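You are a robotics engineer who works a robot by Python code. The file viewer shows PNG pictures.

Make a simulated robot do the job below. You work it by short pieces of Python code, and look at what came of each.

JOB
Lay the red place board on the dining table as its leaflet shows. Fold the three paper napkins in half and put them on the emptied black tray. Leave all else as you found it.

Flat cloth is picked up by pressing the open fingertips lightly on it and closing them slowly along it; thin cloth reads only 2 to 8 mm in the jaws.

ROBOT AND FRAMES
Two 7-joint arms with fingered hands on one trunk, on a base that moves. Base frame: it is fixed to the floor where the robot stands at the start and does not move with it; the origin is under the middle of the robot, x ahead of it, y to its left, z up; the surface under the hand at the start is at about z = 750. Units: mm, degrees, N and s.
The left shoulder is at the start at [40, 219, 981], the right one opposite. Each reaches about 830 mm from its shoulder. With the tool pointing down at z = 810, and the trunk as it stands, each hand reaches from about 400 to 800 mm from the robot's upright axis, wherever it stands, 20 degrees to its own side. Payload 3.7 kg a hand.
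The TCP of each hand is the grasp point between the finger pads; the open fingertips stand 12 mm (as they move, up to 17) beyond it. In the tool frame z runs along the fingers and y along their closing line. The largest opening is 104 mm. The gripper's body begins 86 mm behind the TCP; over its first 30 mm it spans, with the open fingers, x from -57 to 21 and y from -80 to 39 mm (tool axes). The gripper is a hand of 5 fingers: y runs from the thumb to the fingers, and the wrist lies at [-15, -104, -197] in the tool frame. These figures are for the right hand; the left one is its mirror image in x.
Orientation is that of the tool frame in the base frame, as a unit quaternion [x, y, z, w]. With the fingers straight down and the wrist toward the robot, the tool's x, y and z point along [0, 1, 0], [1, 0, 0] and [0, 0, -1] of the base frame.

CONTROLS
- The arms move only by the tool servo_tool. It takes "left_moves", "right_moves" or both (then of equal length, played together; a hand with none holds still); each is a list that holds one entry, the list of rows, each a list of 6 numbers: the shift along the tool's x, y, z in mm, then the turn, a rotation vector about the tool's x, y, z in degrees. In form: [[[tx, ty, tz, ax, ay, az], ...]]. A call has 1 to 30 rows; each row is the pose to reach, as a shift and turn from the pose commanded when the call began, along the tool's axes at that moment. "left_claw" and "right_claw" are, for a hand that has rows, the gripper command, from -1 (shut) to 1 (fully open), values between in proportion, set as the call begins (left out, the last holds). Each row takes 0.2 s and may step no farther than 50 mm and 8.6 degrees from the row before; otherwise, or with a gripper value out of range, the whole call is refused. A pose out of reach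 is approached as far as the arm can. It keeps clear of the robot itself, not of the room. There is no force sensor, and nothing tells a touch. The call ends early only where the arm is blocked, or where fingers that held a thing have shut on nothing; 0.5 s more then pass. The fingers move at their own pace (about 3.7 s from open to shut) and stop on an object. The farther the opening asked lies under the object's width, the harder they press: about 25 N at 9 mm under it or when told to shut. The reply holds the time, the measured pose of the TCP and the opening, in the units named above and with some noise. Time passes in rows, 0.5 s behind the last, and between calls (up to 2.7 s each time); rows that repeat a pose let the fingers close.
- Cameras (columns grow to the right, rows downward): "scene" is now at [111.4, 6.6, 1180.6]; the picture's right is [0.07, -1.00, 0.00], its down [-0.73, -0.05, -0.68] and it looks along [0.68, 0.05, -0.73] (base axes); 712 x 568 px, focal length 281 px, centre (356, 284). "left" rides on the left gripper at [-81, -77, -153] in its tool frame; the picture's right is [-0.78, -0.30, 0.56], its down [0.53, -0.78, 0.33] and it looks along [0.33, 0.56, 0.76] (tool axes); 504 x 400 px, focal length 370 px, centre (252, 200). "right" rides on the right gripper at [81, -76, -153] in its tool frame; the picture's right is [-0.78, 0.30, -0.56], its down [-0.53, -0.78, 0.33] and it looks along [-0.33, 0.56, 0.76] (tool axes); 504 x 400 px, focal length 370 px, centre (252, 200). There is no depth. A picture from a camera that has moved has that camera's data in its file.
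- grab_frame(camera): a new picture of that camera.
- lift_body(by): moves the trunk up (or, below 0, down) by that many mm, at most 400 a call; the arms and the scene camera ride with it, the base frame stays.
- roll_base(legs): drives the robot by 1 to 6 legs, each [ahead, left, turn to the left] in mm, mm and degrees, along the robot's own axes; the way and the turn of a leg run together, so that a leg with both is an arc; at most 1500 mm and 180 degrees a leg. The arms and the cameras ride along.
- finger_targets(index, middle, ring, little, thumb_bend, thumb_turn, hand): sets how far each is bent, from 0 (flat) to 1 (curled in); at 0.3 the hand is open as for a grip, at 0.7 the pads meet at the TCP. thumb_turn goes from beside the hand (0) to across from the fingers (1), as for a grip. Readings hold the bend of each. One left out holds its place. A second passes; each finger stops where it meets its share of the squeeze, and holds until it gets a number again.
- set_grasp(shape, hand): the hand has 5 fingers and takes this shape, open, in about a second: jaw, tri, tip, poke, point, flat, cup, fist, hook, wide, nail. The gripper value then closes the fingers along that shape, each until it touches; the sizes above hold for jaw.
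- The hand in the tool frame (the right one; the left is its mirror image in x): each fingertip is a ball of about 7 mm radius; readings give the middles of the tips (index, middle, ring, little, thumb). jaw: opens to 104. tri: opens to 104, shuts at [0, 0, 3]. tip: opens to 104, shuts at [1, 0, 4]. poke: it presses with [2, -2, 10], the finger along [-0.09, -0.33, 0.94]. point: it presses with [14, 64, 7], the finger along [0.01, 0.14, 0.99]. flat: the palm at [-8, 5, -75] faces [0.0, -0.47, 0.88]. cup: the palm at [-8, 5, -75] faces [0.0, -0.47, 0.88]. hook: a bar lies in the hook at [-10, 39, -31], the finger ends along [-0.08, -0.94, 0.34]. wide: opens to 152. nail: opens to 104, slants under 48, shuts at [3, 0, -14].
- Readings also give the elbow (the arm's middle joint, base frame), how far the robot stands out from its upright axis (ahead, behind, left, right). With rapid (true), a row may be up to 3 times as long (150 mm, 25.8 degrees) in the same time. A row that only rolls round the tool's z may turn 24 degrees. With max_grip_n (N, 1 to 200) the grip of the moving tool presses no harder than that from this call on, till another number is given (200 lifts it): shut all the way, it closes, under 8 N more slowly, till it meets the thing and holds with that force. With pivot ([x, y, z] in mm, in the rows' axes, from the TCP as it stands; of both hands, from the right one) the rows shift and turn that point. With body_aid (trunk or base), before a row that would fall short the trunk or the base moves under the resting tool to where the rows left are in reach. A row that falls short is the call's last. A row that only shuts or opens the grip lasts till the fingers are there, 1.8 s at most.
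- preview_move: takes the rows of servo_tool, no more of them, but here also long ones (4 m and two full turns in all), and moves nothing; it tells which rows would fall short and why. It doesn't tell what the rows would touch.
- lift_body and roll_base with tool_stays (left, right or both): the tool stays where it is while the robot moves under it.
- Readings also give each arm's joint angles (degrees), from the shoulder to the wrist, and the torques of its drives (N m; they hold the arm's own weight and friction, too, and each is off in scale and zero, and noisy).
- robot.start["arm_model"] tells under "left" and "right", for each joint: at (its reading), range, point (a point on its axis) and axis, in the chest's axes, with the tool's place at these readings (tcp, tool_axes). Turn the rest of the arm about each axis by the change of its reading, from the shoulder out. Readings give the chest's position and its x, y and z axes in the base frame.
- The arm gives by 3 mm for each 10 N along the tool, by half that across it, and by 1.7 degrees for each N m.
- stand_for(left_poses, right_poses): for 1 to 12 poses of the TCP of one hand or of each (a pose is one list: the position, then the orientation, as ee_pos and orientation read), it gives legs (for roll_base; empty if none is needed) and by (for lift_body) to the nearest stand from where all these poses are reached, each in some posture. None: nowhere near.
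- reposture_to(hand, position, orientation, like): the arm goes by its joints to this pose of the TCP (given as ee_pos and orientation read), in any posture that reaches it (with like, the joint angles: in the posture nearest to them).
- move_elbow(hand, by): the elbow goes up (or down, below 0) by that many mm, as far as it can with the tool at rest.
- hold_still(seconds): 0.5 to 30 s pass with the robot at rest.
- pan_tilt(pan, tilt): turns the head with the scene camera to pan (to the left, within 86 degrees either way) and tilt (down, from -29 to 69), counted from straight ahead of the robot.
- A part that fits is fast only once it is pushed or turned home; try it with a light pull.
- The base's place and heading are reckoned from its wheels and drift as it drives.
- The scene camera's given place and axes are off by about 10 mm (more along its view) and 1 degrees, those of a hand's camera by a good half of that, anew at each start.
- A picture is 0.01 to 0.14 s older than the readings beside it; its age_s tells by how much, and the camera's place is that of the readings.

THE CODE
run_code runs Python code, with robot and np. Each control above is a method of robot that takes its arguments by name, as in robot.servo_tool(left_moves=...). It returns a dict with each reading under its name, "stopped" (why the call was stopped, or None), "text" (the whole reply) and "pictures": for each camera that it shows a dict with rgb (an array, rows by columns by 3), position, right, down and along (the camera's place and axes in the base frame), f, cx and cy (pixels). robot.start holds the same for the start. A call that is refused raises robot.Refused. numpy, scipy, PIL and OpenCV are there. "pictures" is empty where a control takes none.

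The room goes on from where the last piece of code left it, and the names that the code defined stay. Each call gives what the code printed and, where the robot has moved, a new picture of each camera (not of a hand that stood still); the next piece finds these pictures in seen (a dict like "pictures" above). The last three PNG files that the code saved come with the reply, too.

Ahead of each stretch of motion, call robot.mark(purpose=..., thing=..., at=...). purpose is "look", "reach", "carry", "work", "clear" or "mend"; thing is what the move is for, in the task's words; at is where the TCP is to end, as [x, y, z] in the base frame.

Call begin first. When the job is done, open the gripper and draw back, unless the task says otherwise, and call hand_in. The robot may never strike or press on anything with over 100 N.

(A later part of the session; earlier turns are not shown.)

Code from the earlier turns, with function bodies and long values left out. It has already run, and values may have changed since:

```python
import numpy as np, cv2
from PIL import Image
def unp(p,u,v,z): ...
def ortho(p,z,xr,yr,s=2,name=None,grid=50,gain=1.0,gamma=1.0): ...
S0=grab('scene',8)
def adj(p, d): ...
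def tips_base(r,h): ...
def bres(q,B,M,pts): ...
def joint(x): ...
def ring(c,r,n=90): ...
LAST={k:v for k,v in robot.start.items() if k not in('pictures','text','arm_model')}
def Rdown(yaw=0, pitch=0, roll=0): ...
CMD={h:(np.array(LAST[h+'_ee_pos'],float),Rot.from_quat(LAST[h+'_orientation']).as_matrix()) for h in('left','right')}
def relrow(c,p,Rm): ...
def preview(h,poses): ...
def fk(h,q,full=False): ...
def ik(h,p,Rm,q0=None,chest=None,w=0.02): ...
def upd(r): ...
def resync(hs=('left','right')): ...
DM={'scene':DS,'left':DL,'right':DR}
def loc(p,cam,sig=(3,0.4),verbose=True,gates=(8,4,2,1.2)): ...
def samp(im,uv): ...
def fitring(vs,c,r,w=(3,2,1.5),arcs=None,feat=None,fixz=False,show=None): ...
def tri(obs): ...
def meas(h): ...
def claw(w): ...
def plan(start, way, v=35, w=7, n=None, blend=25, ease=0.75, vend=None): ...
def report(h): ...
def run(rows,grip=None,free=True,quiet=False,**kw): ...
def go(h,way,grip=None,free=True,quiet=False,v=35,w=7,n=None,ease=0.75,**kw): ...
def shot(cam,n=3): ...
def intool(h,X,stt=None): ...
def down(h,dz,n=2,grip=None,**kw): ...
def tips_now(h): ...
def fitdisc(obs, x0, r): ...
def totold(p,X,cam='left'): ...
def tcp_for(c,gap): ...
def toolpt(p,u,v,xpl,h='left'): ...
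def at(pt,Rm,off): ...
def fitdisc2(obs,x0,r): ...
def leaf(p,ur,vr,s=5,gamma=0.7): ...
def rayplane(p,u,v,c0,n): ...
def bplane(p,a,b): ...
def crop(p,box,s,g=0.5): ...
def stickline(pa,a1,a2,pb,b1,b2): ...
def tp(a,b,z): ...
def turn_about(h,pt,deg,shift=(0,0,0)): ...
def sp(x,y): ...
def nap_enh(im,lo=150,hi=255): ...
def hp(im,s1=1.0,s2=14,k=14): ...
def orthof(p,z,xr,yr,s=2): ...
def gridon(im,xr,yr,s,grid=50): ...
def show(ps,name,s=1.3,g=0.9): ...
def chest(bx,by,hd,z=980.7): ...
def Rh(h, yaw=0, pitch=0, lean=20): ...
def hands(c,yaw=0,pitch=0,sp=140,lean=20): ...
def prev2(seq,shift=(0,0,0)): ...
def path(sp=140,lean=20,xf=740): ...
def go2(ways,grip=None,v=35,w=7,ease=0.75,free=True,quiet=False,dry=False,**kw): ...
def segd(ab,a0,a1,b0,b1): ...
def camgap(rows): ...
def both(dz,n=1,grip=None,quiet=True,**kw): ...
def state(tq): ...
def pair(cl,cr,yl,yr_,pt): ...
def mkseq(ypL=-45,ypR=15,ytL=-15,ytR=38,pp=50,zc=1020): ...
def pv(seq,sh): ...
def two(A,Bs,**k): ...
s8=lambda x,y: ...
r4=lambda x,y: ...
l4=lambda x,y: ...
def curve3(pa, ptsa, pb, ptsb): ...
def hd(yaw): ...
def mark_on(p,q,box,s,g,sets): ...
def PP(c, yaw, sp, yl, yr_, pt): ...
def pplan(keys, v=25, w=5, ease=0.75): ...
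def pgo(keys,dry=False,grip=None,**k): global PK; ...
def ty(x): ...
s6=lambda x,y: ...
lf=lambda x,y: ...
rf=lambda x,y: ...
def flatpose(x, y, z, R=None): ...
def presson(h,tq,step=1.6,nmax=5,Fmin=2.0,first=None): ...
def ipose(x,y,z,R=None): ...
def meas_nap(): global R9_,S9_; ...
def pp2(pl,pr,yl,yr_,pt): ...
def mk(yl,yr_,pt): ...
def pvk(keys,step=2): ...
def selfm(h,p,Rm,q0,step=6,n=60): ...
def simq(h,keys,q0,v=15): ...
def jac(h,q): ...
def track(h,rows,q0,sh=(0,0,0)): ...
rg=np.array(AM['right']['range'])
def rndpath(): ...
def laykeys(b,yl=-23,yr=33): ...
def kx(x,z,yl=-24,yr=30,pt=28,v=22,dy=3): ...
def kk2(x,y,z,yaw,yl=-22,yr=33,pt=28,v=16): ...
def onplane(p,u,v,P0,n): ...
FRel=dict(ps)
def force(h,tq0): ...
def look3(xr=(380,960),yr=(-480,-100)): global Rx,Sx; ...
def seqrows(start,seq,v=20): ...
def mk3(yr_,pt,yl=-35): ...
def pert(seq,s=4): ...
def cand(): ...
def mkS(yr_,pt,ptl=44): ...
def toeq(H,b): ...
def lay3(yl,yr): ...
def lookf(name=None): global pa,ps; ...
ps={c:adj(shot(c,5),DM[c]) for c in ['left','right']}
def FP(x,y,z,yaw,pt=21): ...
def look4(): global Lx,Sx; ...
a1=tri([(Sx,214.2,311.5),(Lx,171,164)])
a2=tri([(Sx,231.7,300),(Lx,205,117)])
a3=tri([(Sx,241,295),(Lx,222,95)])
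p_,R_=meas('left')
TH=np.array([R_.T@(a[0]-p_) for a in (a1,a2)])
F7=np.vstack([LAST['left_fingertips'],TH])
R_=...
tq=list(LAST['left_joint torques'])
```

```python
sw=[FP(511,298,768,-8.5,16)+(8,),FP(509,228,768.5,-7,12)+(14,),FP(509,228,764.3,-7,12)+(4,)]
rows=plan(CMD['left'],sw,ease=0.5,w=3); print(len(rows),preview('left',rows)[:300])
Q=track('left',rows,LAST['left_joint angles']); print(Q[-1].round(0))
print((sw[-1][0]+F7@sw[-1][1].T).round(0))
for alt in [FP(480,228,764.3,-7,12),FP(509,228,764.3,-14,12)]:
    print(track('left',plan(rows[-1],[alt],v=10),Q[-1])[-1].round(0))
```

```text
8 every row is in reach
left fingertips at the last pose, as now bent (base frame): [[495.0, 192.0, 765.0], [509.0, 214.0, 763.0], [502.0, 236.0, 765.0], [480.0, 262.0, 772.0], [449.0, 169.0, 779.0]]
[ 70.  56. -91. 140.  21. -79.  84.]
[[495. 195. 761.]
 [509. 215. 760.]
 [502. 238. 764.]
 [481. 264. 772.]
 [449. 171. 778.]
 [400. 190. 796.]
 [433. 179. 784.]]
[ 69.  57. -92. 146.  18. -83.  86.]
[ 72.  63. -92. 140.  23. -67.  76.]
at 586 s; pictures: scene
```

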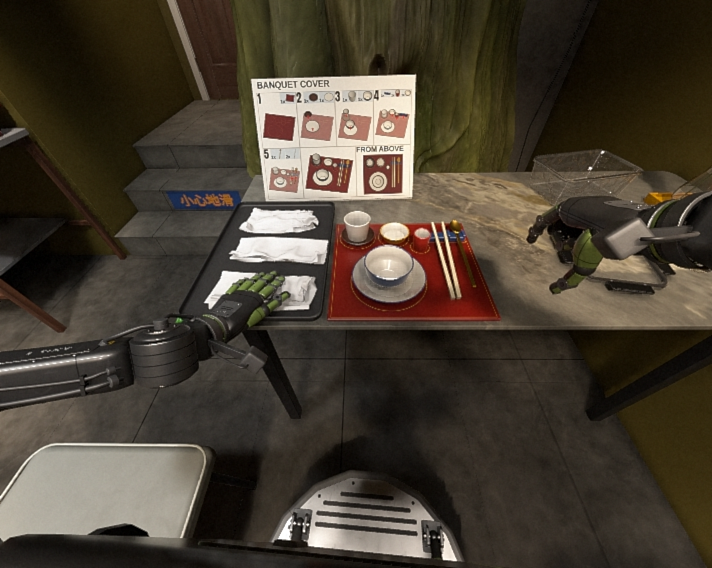

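```python
robot.mark(purpose='work',thing='third paper napkin (smooth its right margin)',at=FP(509,228,764,-7,12)[0].round(0).tolist())
go('left',[FP(511,298,770,-8.5,16)+(8,),FP(509,227,770.5,-7,12)+(13,),FP(509,227,763.5,-7,12)+(4,)],free=False,ease=0.5,w=3)
print(tips_base(LAST,'left').round(1))
robot.mark(purpose='reach',thing='second paper napkin (press the fold)',at=FP(590,368,790,-14,19)[0].round(0).tolist())
go('left',[FP(511,229,795,-7,12)+(14,),FP(560,300,812,-11,16)+(30,),FP(600,372,805,-14,19)+(25,)],free=False)
look4()
```

```text
left pos [408.5 214.  719.8] err [-0.3 -2.   0.5] [ 0.2 -0.   0.2] w 0.0 bend [0.0, 0.0, 0.0, 0.01, 0.32, 0.0]
   q [70.3, 55.4, -91.1, 140.6, 20.8, -80.0, 84.0] tq [10.86, 2.12, 4.47, 1.77, -1.16, 0.13, 0.22]
[[496.8 191.4 764.1]
 [508.4 213.5 761.6]
 [502.1 235.  763.7]
 [480.5 261.4 772. ]
 [449.  167.7 777.5]]
left pos [505.8 368.8 751. ] err [-0.4 -1.5  0.4] [ 0.  -0.  -0.1] w 0.0 bend [0.0, 0.0, 0.0, 0.01, 0.32, 0.0]
   q [73.0, 79.0, -85.7, 118.7, 41.0, -34.3, 50.0] tq [10.89, 2.66, 6.92, 0.55, -0.61, 0.7, 0.22]
at 591 s; pictures: scene, left, a.png
```

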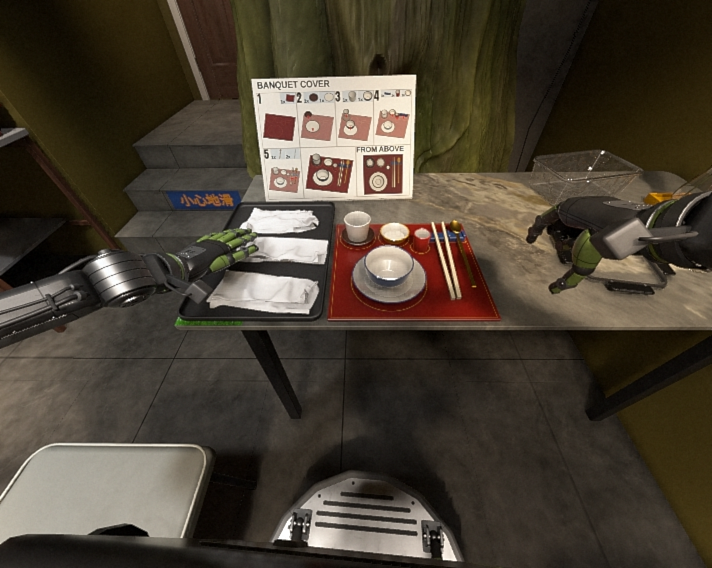

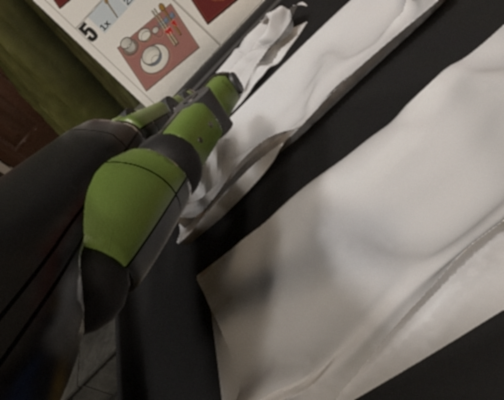

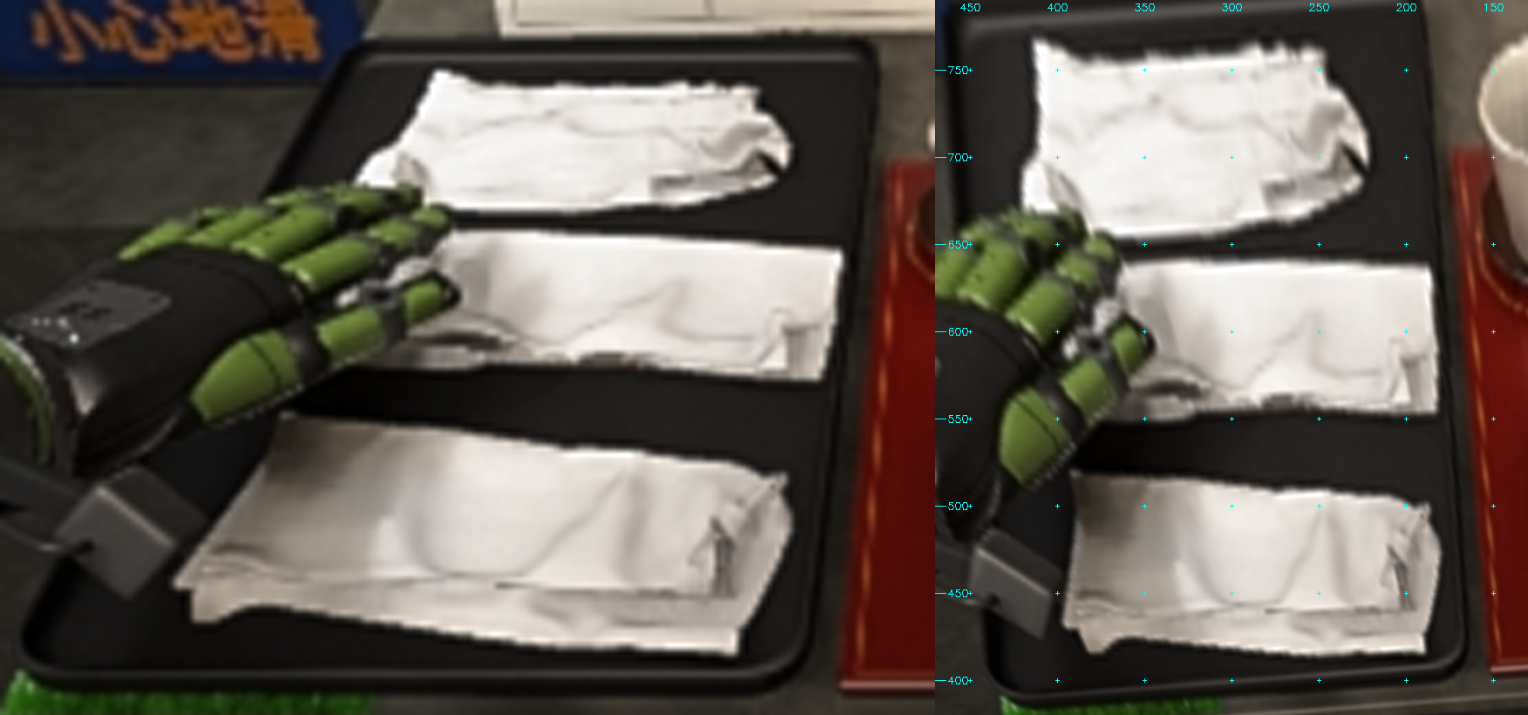

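```python
def iron(yc,xf,xe,yaw,pt=18,z=762.0,hov=4.5):
    go('left',[FP(xf-4,yc,790,yaw,pt)+(22,),FP(xf,yc,z,yaw,pt)+(9,)],free=False,ease=0.6,quiet=True); print('fold',tips_base(LAST,'left')[:,2].round(1),(meas('left')[0]-CMD['left'][0]).round(1))
    go('left',[FP(xf-3,yc,z+hov,yaw,pt)+(5,),FP(xe+4,yc,z+hov,yaw,pt)+(16,),FP(xe,yc,z+0.5,yaw,pt)+(5,)],free=False,ease=0.5,quiet=True); print('edge',tips_base(LAST,'left')[:,2].round(1),(meas('left')[0]-CMD['left'][0]).round(1))
robot.mark(purpose='work',thing='second paper napkin (press the fold, flatten the open edge)',at=FP(566,368,762,-12,18)[0].round(0).tolist())
iron(368,628,566,-12)
go('left',[FP(568,366,792,-12,18)+(14,),FP(605,300,803,-10,18)+(25,)],free=False,quiet=True)
look4()
```

```text
fold [763.2 761.5 762.4 767.8 771.9] [-0.7 -1.6  0.2]
edge [764.  762.3 763.2 768.6 772.7] [-0.4 -1.9  0.5]
at 596 s; pictures: scene, left, a.png
```

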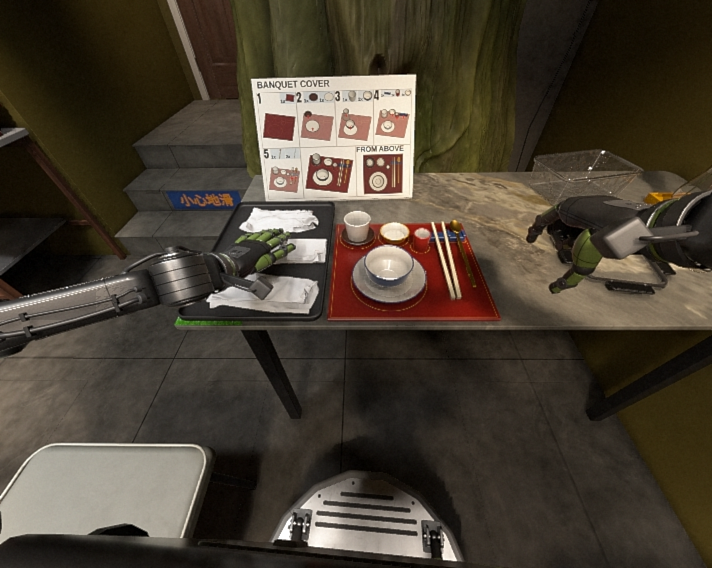

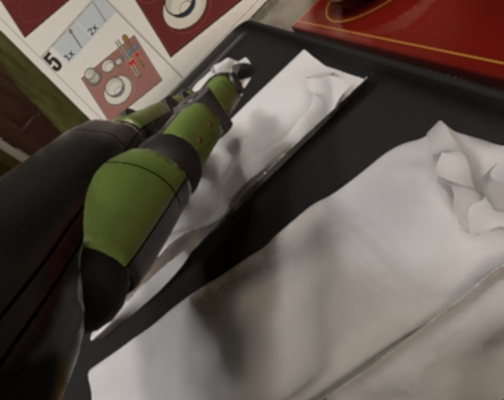

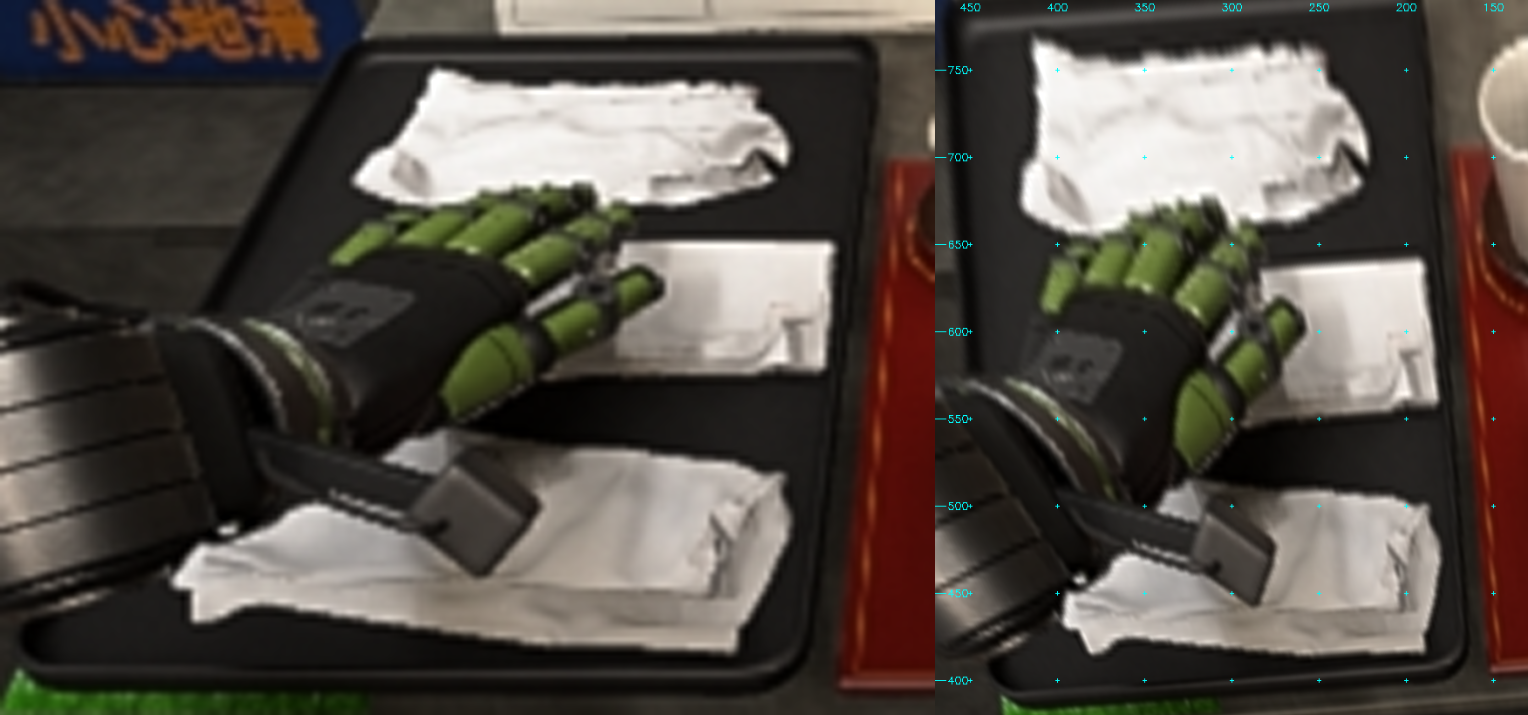

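```python
robot.mark(purpose='work',thing='second paper napkin (press the fold, flatten the open edge)',at=FP(562,296,762,-8,18)[0].round(0).tolist())
iron(296,624,560,-8,z=761.5,hov=6)
go('left',[FP(562,294,790,-8,17)+(14,),FP(612,232,803,-7,14)+(25,)],free=False,quiet=True,ease=0.6)
look4()
```

```text
fold [762.8 761.1 762.2 767.7 771.7] [ 0.3 -2.4  0.8]
edge [763.8 762.1 763.1 768.5 772.6] [-0.4 -1.9  1. ]
at 602 s; pictures: scene, left, a.png
```

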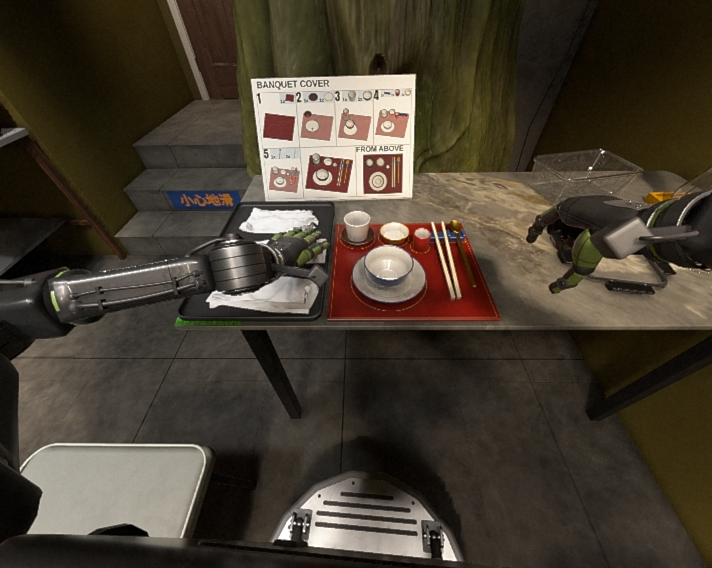

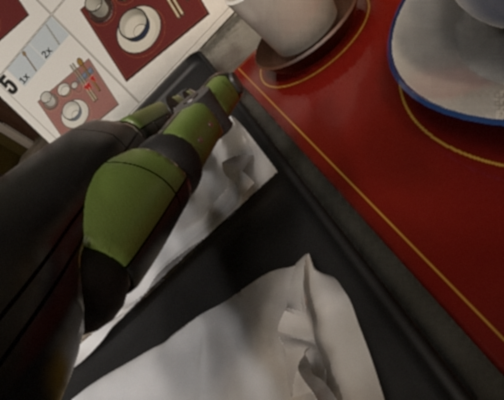

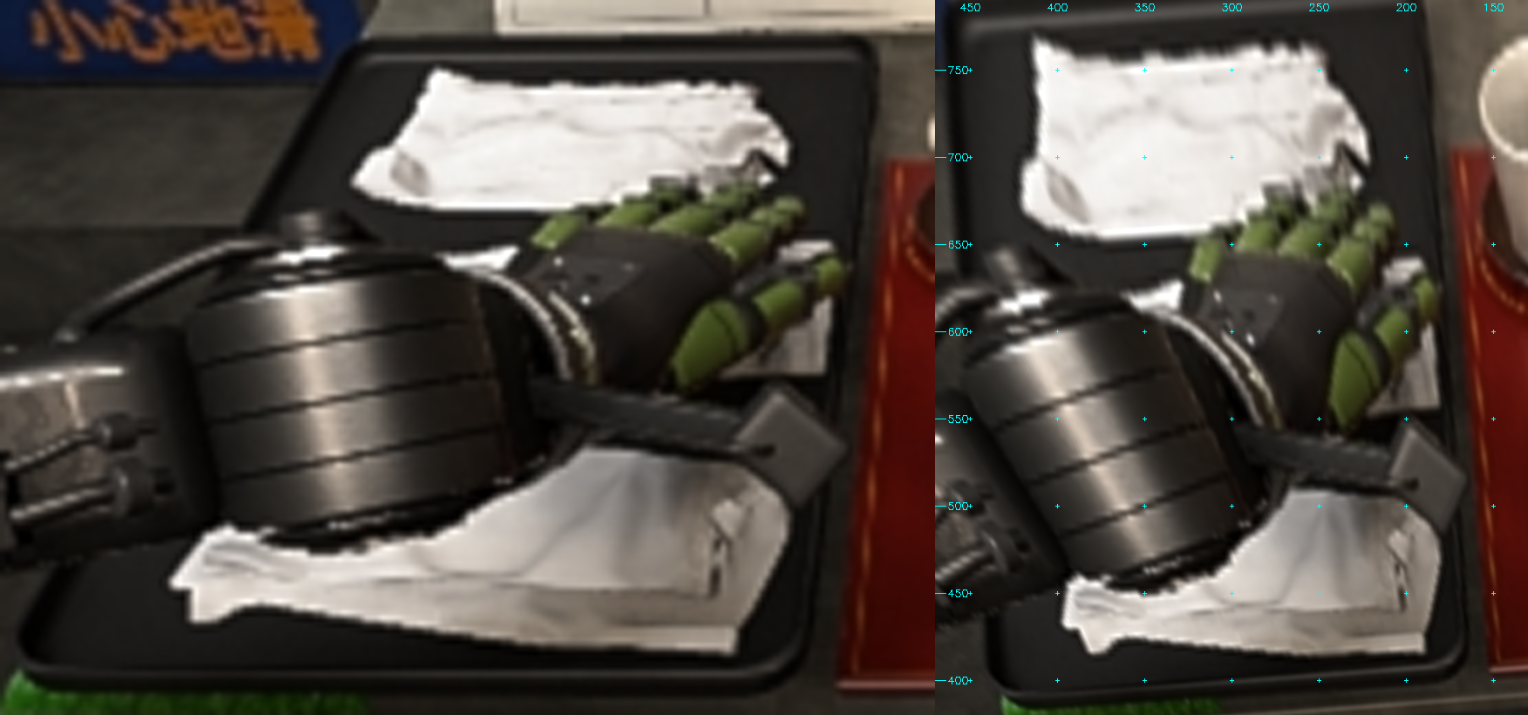

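```python
robot.mark(purpose='work',thing='second paper napkin (press the fold, flatten the open edge)',at=FP(566,231,763,-7,13)[0].round(0).tolist())
iron(232,632,566,-7,pt=13,z=762.8,hov=5.5)
robot.mark(purpose='clear',thing='second paper napkin',at=[470,400,800])
go('left',[FP(567,234,795,-7,13)+(14,),FP(560,330,850,-20,10)+(32,),FP(560,440,880,-32,6)+(36,)],free=False,quiet=True,ease=0.7)
look4()
```

```text
fold [764.1 762.  763.5 771.2 776.7] [-0.9 -1.9  0.8]
edge [763.9 761.7 763.3 771.  776.5] [-0.9 -1.6  0.2]
at 609 s; pictures: scene, left, a.png
```

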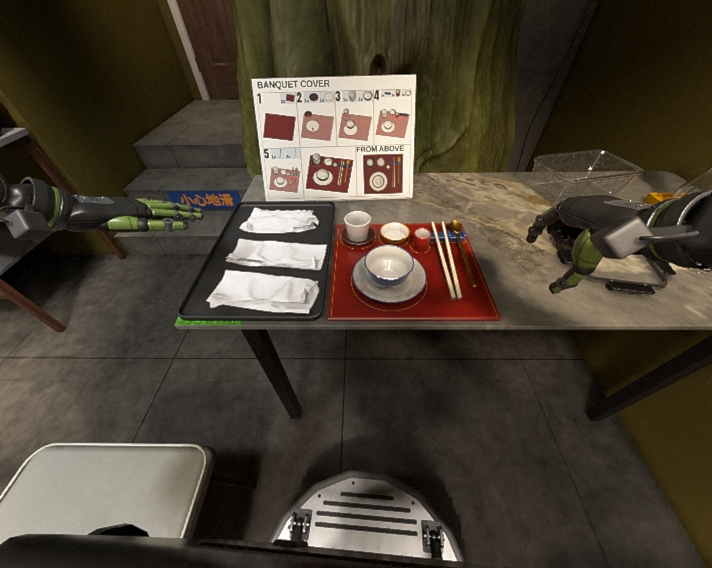

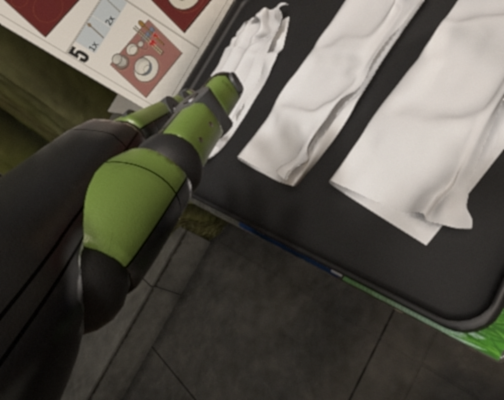

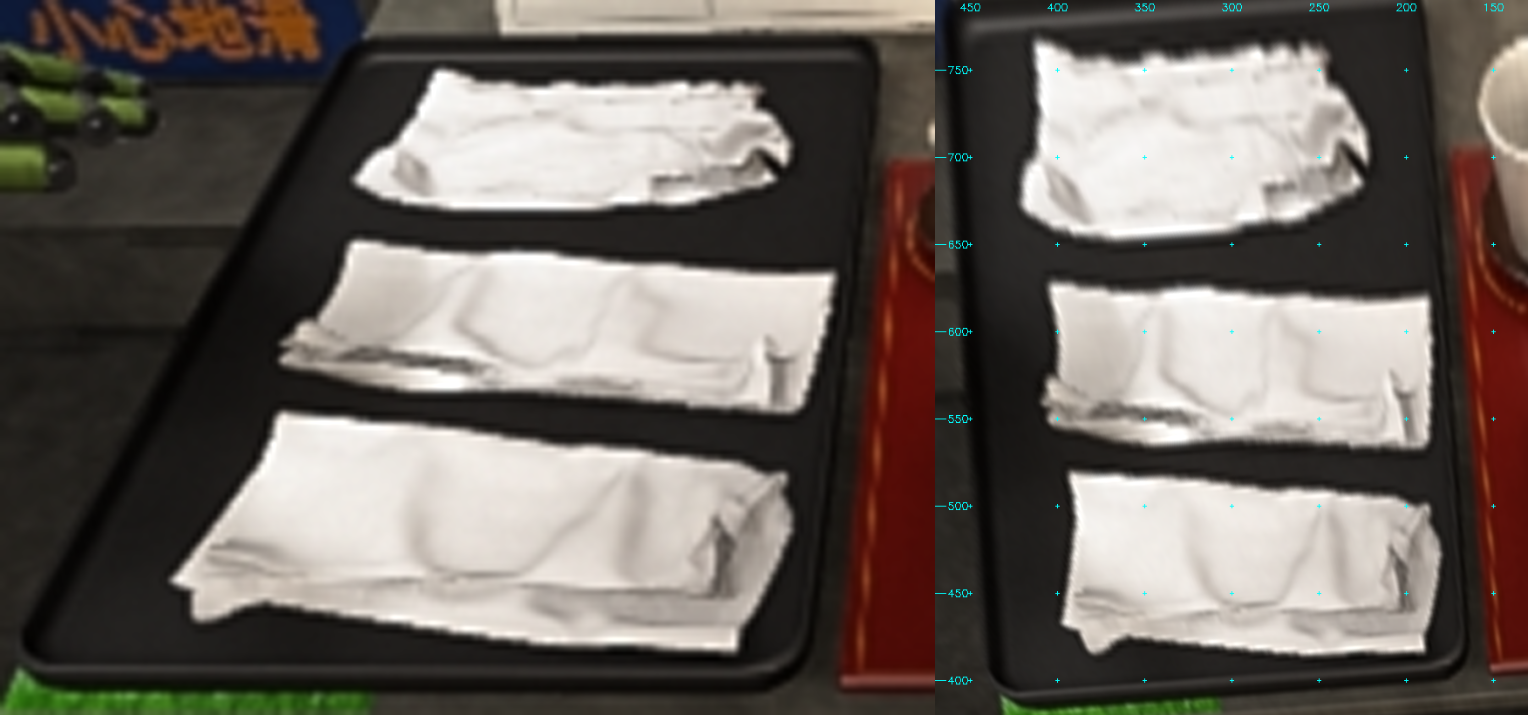

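```python
p=shot('scene',12); Sw=loc(p,'scene',sig=(4,0.4),gates=(10,5,2,1.2)); S0w=adj(S0,DM['scene'])
xr=(380,1050); yr=(-800,480)
Image.fromarray(np.vstack([ortho(S0w,755,xr,yr,1.15,gamma=0.85,grid=100),ortho(Sw,755,xr,yr,1.15,gamma=0.85,grid=100)])).save('a.png')
Image.fromarray(np.hstack([crop(p,(240,70,430,210),5,1.0),cv2.resize(crop(p,(315,200,515,330),5,0.9),(1077,700))])).save('b.png')
Lx=adj(shot('left',6),DM['left']); Image.fromarray(crop(Lx,(200,0,504,260),4.5,1.2)).save('c.png')
```

```text
scene 272 0.3 [ 2.69 -1.15 -0.93 -0.18  0.19  0.11]
at 609 s; pictures: a.png, c.png
```

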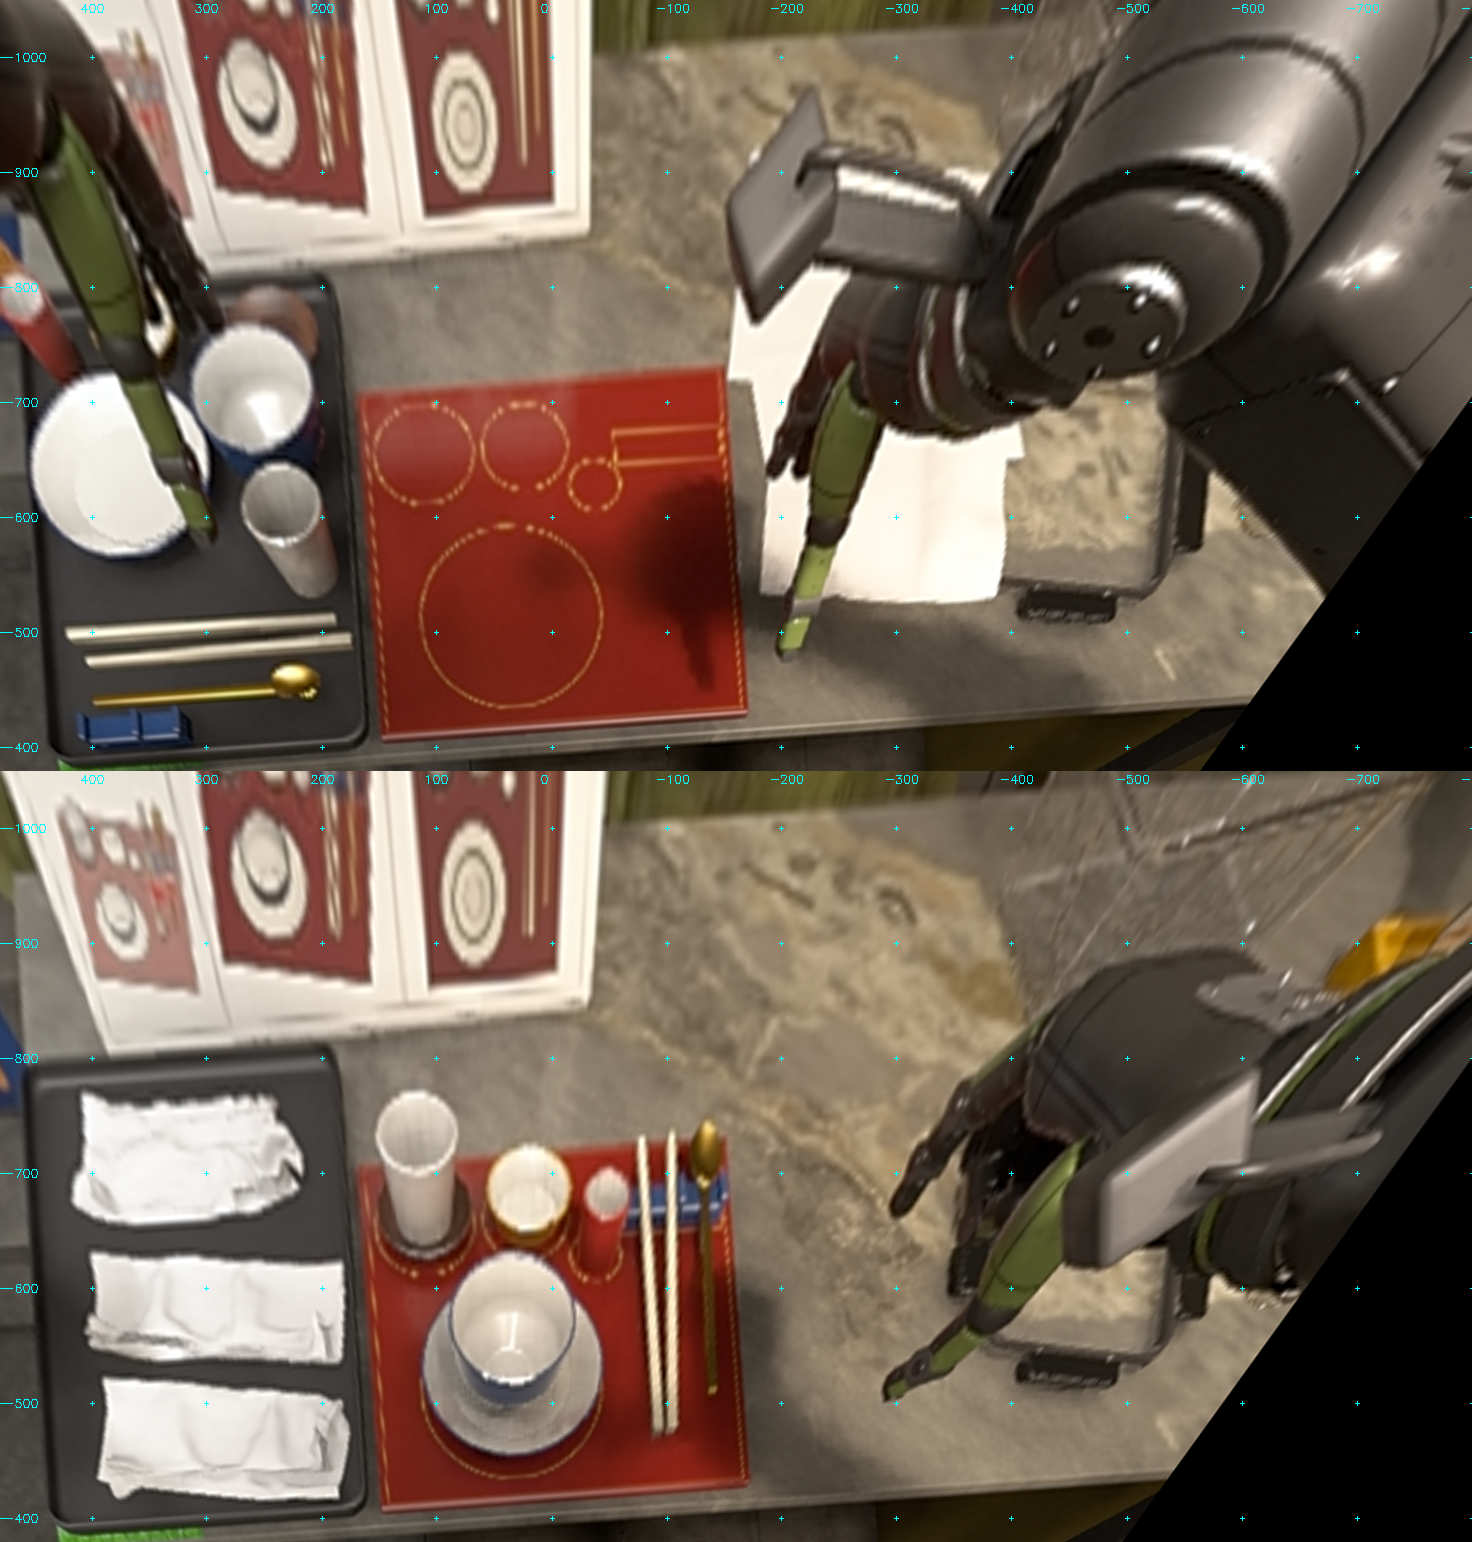

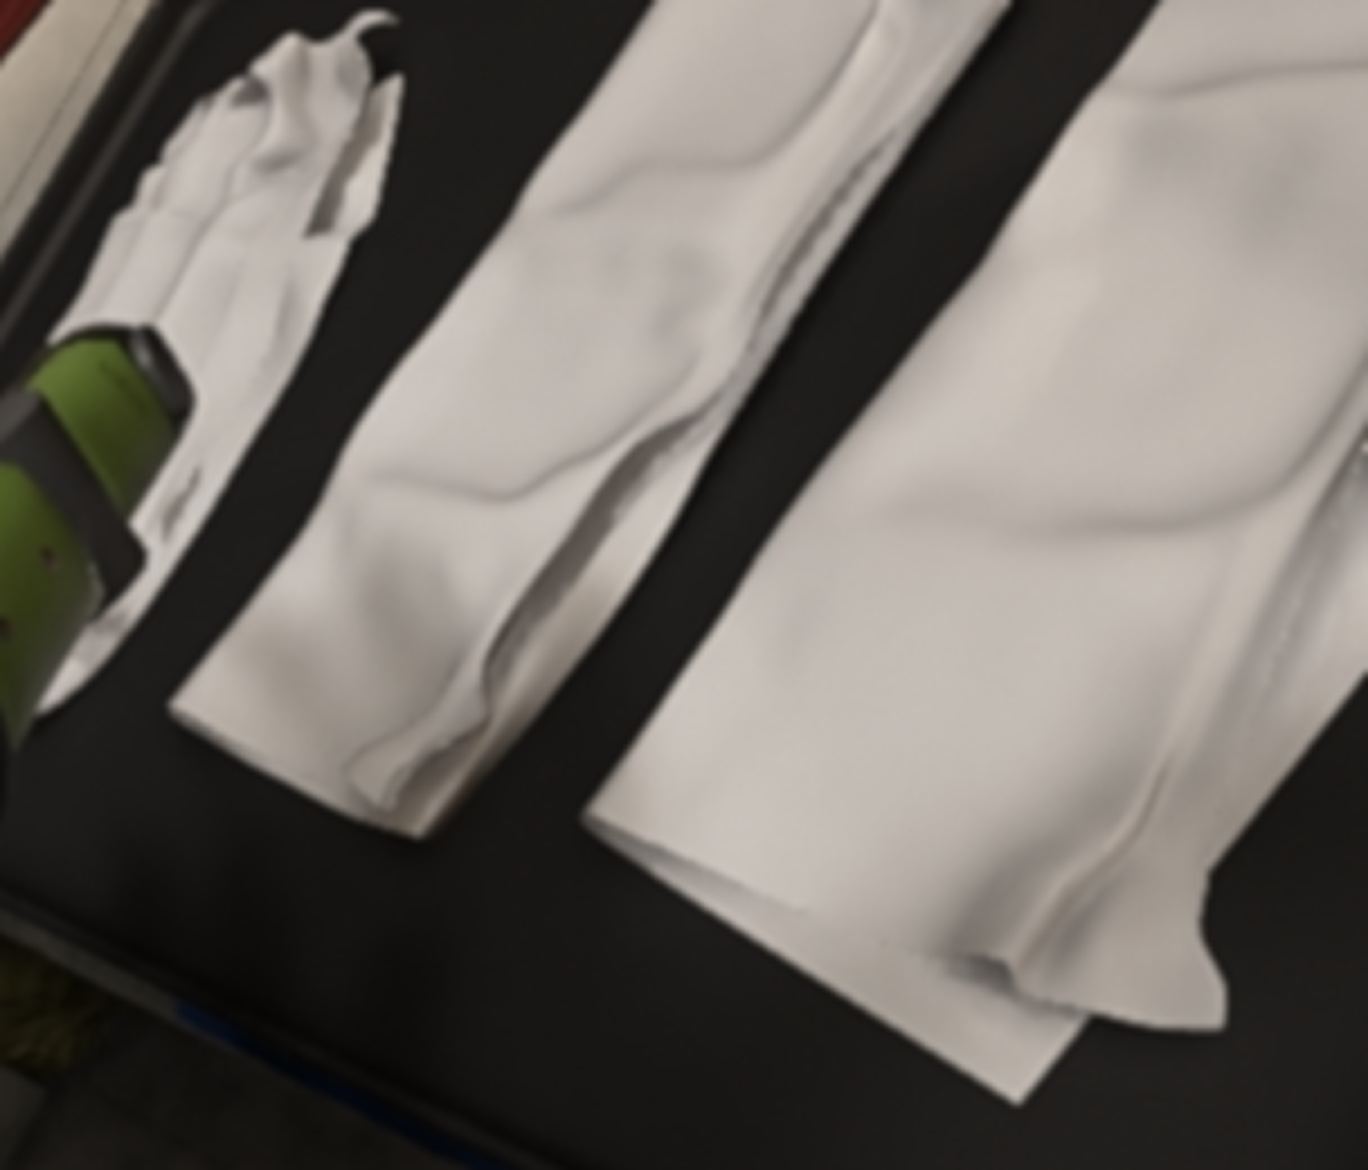

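```python
print('N3 top-right',tri([(ps['left'],480.7,90.7),(ps['right'],188.1,282.9)]),'lower',unp(ps['right'],183,337.4,766).round(0))
Image.fromarray(np.hstack([crop(FRel['left'],(424,50,504,150),9,1.2),crop(FRel['right'],(160,260,260,360),9,1.2)])).save('a.png')
Image.fromarray(np.hstack([crop(p,(240,70,430,210),5,1.0),cv2.resize(crop(p,(315,200,515,330),5,0.9),(1077,700))])).save('d.png')
Image.fromarray(crop(p,(200,200,335,316),12,1.8)).save('e.png')
```

```text
N3 top-right (array([421.81667805, 217.77424702, 786.92014343]), [array([8.4, 5.2]), array([ 7.4, -6.8])]) lower [404. 196. 766.]
at 609 s; pictures: a.png, e.png
```

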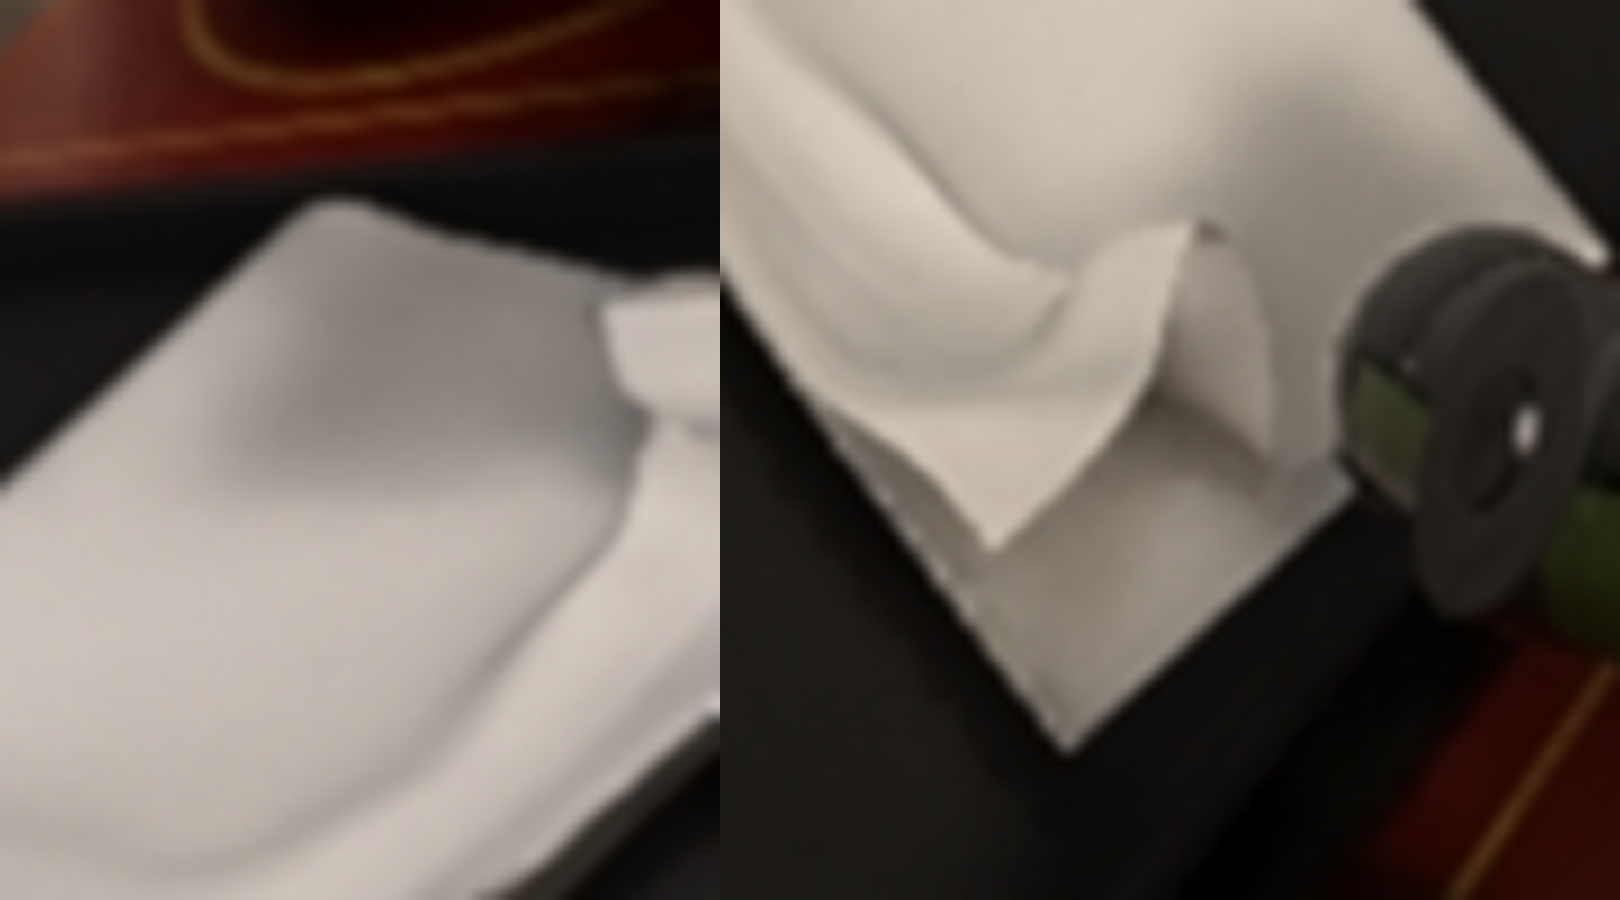

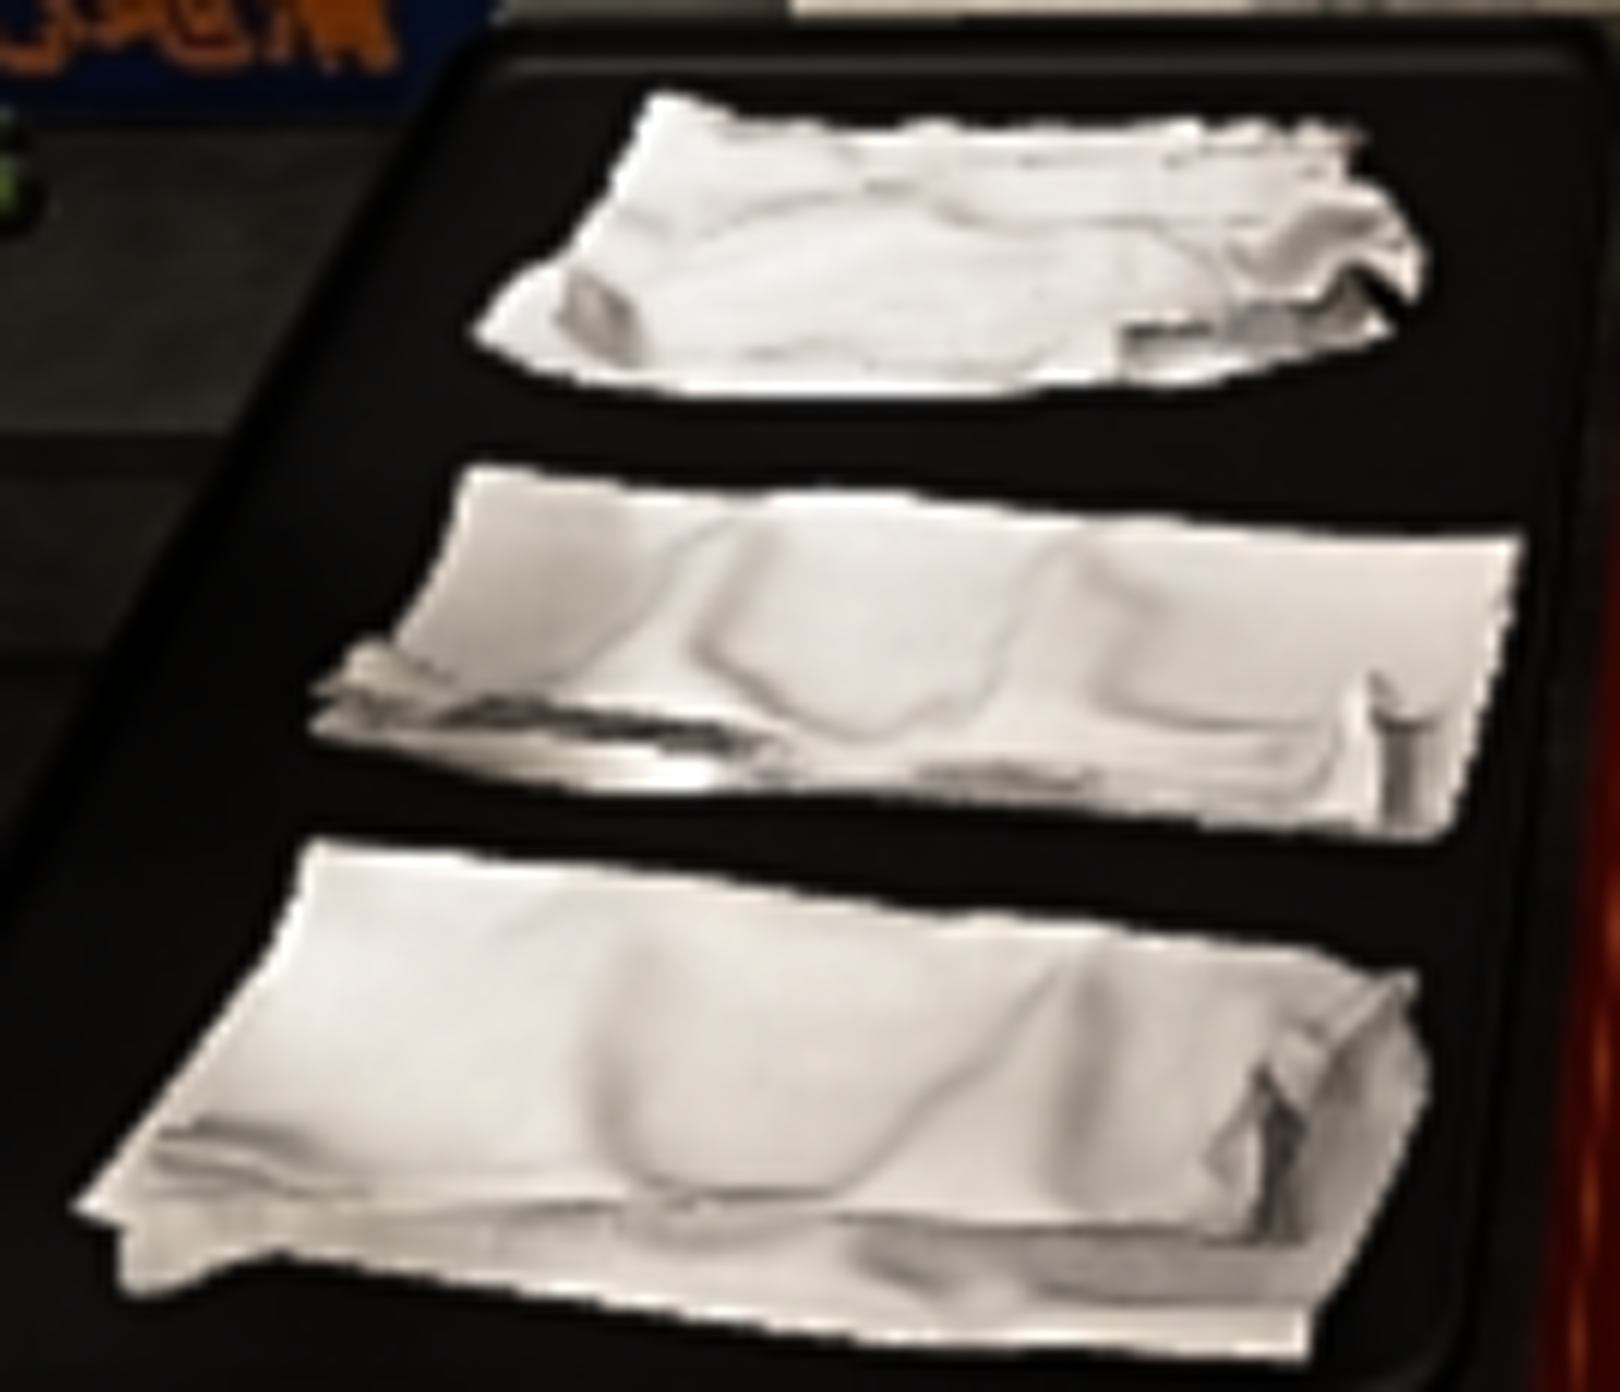

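```python
Sstat=adj(p,DM['scene'])
RD=Rdown(25,-8,10); oi2=np.array(LAST['right_fingertips'][0]); print(oi2)
def IP(x,y,z): return (at([x,y,z],RD,oi2),RD)
ways={'left':[FP(530,380,830,-20,14)+(30,),FP(505,338,785,-14,17)+(20,),FP(505,338,761.3,-14,17)+(9,)],
      'right':[(np.array([420,20,900.]),Rdown(18,4,5),38),(IP(462,215,850)[0],RD,30),(IP(466,230,805)[0],RD,18)]}
rows=go2(ways,dry=True); print(camgap(rows))
for h in rows:
    Q=track(h,rows[h],LAST[h+'_joint angles']); print(np.minimum(Q-rg[:,0],rg[:,1]-Q).min(0).round(0))
print(preview('right',[IP(466,230,805),IP(462,228,766),IP(422,190,766)])[:300])
```

```text
[-0.6 42.1  4. ]
15 ['every row is in reach']
187.4463165852527
[ 87.  55.  56.   6.  60.  57. 101.]
[ 75.  27.  67.   7.  93.  28. 100.]
every row is in reach
right fingertips at the last pose, as now bent (base frame): [[421.0, 189.0, 766.0], [393.0, 156.0, 821.0], [399.0, 140.0, 827.0], [403.0, 129.0, 832.0], [345.0, 153.0, 779.0]]
at 609 s; pictures: scene
```

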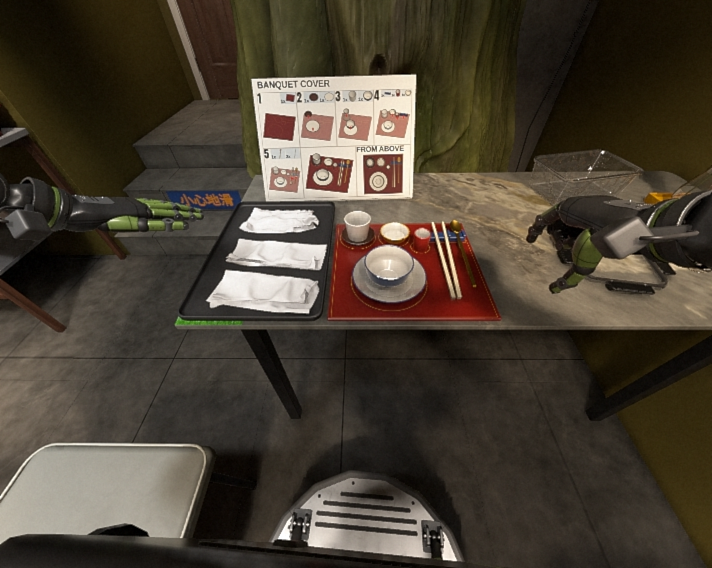

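```python
robot.mark(purpose='mend',thing='third paper napkin (turn its curled corner back out)',at=IP(466,230,805)[0].round(0).tolist())
run(rows,free=False)
Rx=adj(shot('right',5),DM['right']); Lx=adj(shot('left',3),DM['left'])
print(tips_base(LAST,'left')[:,2].round(1),tips_base(LAST,'right')[[0,4]].round(1))
Image.fromarray(np.hstack([crop(Rx,(100,130,380,400),3.3,0.9),crop(Lx,(224,0,504,270),3.3,0.9)])).save('a.png')
```

```text
left pos [409.6 335.2 710.9] err [ 0.1 -1.6  1.2] [-0.  -0.3  0. ] w 0.0 bend [0.0, 0.0, 0.0, 0.01, 0.32, 0.0]
   q [63.2, 86.0, -89.5, 136.9, 15.6, -40.3, 71.5] tq [6.22, 4.11, 4.4, 1.79, -0.62, 0.24, 0.22]
right pos [428.2 210.5 815.2] err [-0.6 -2.   0.3] [-0.2 -0.1  0.2] w 73.3 bend [0.42, 0.93, 0.95, 0.96, 0.42, 1.0]
   q [89.2, 4.6, -81.1, 95.1, 66.7, -79.1, 70.0] tq [14.26, -0.37, 6.43, 0.25, -0.53, 0.36, -0.03]
[763.4 761.9 762.8 768.7 772.7] [[465.4 228.1 805.3]
 [389.4 193.  818.4]]
at 613 s; pictures: scene, right, left, a.png
```

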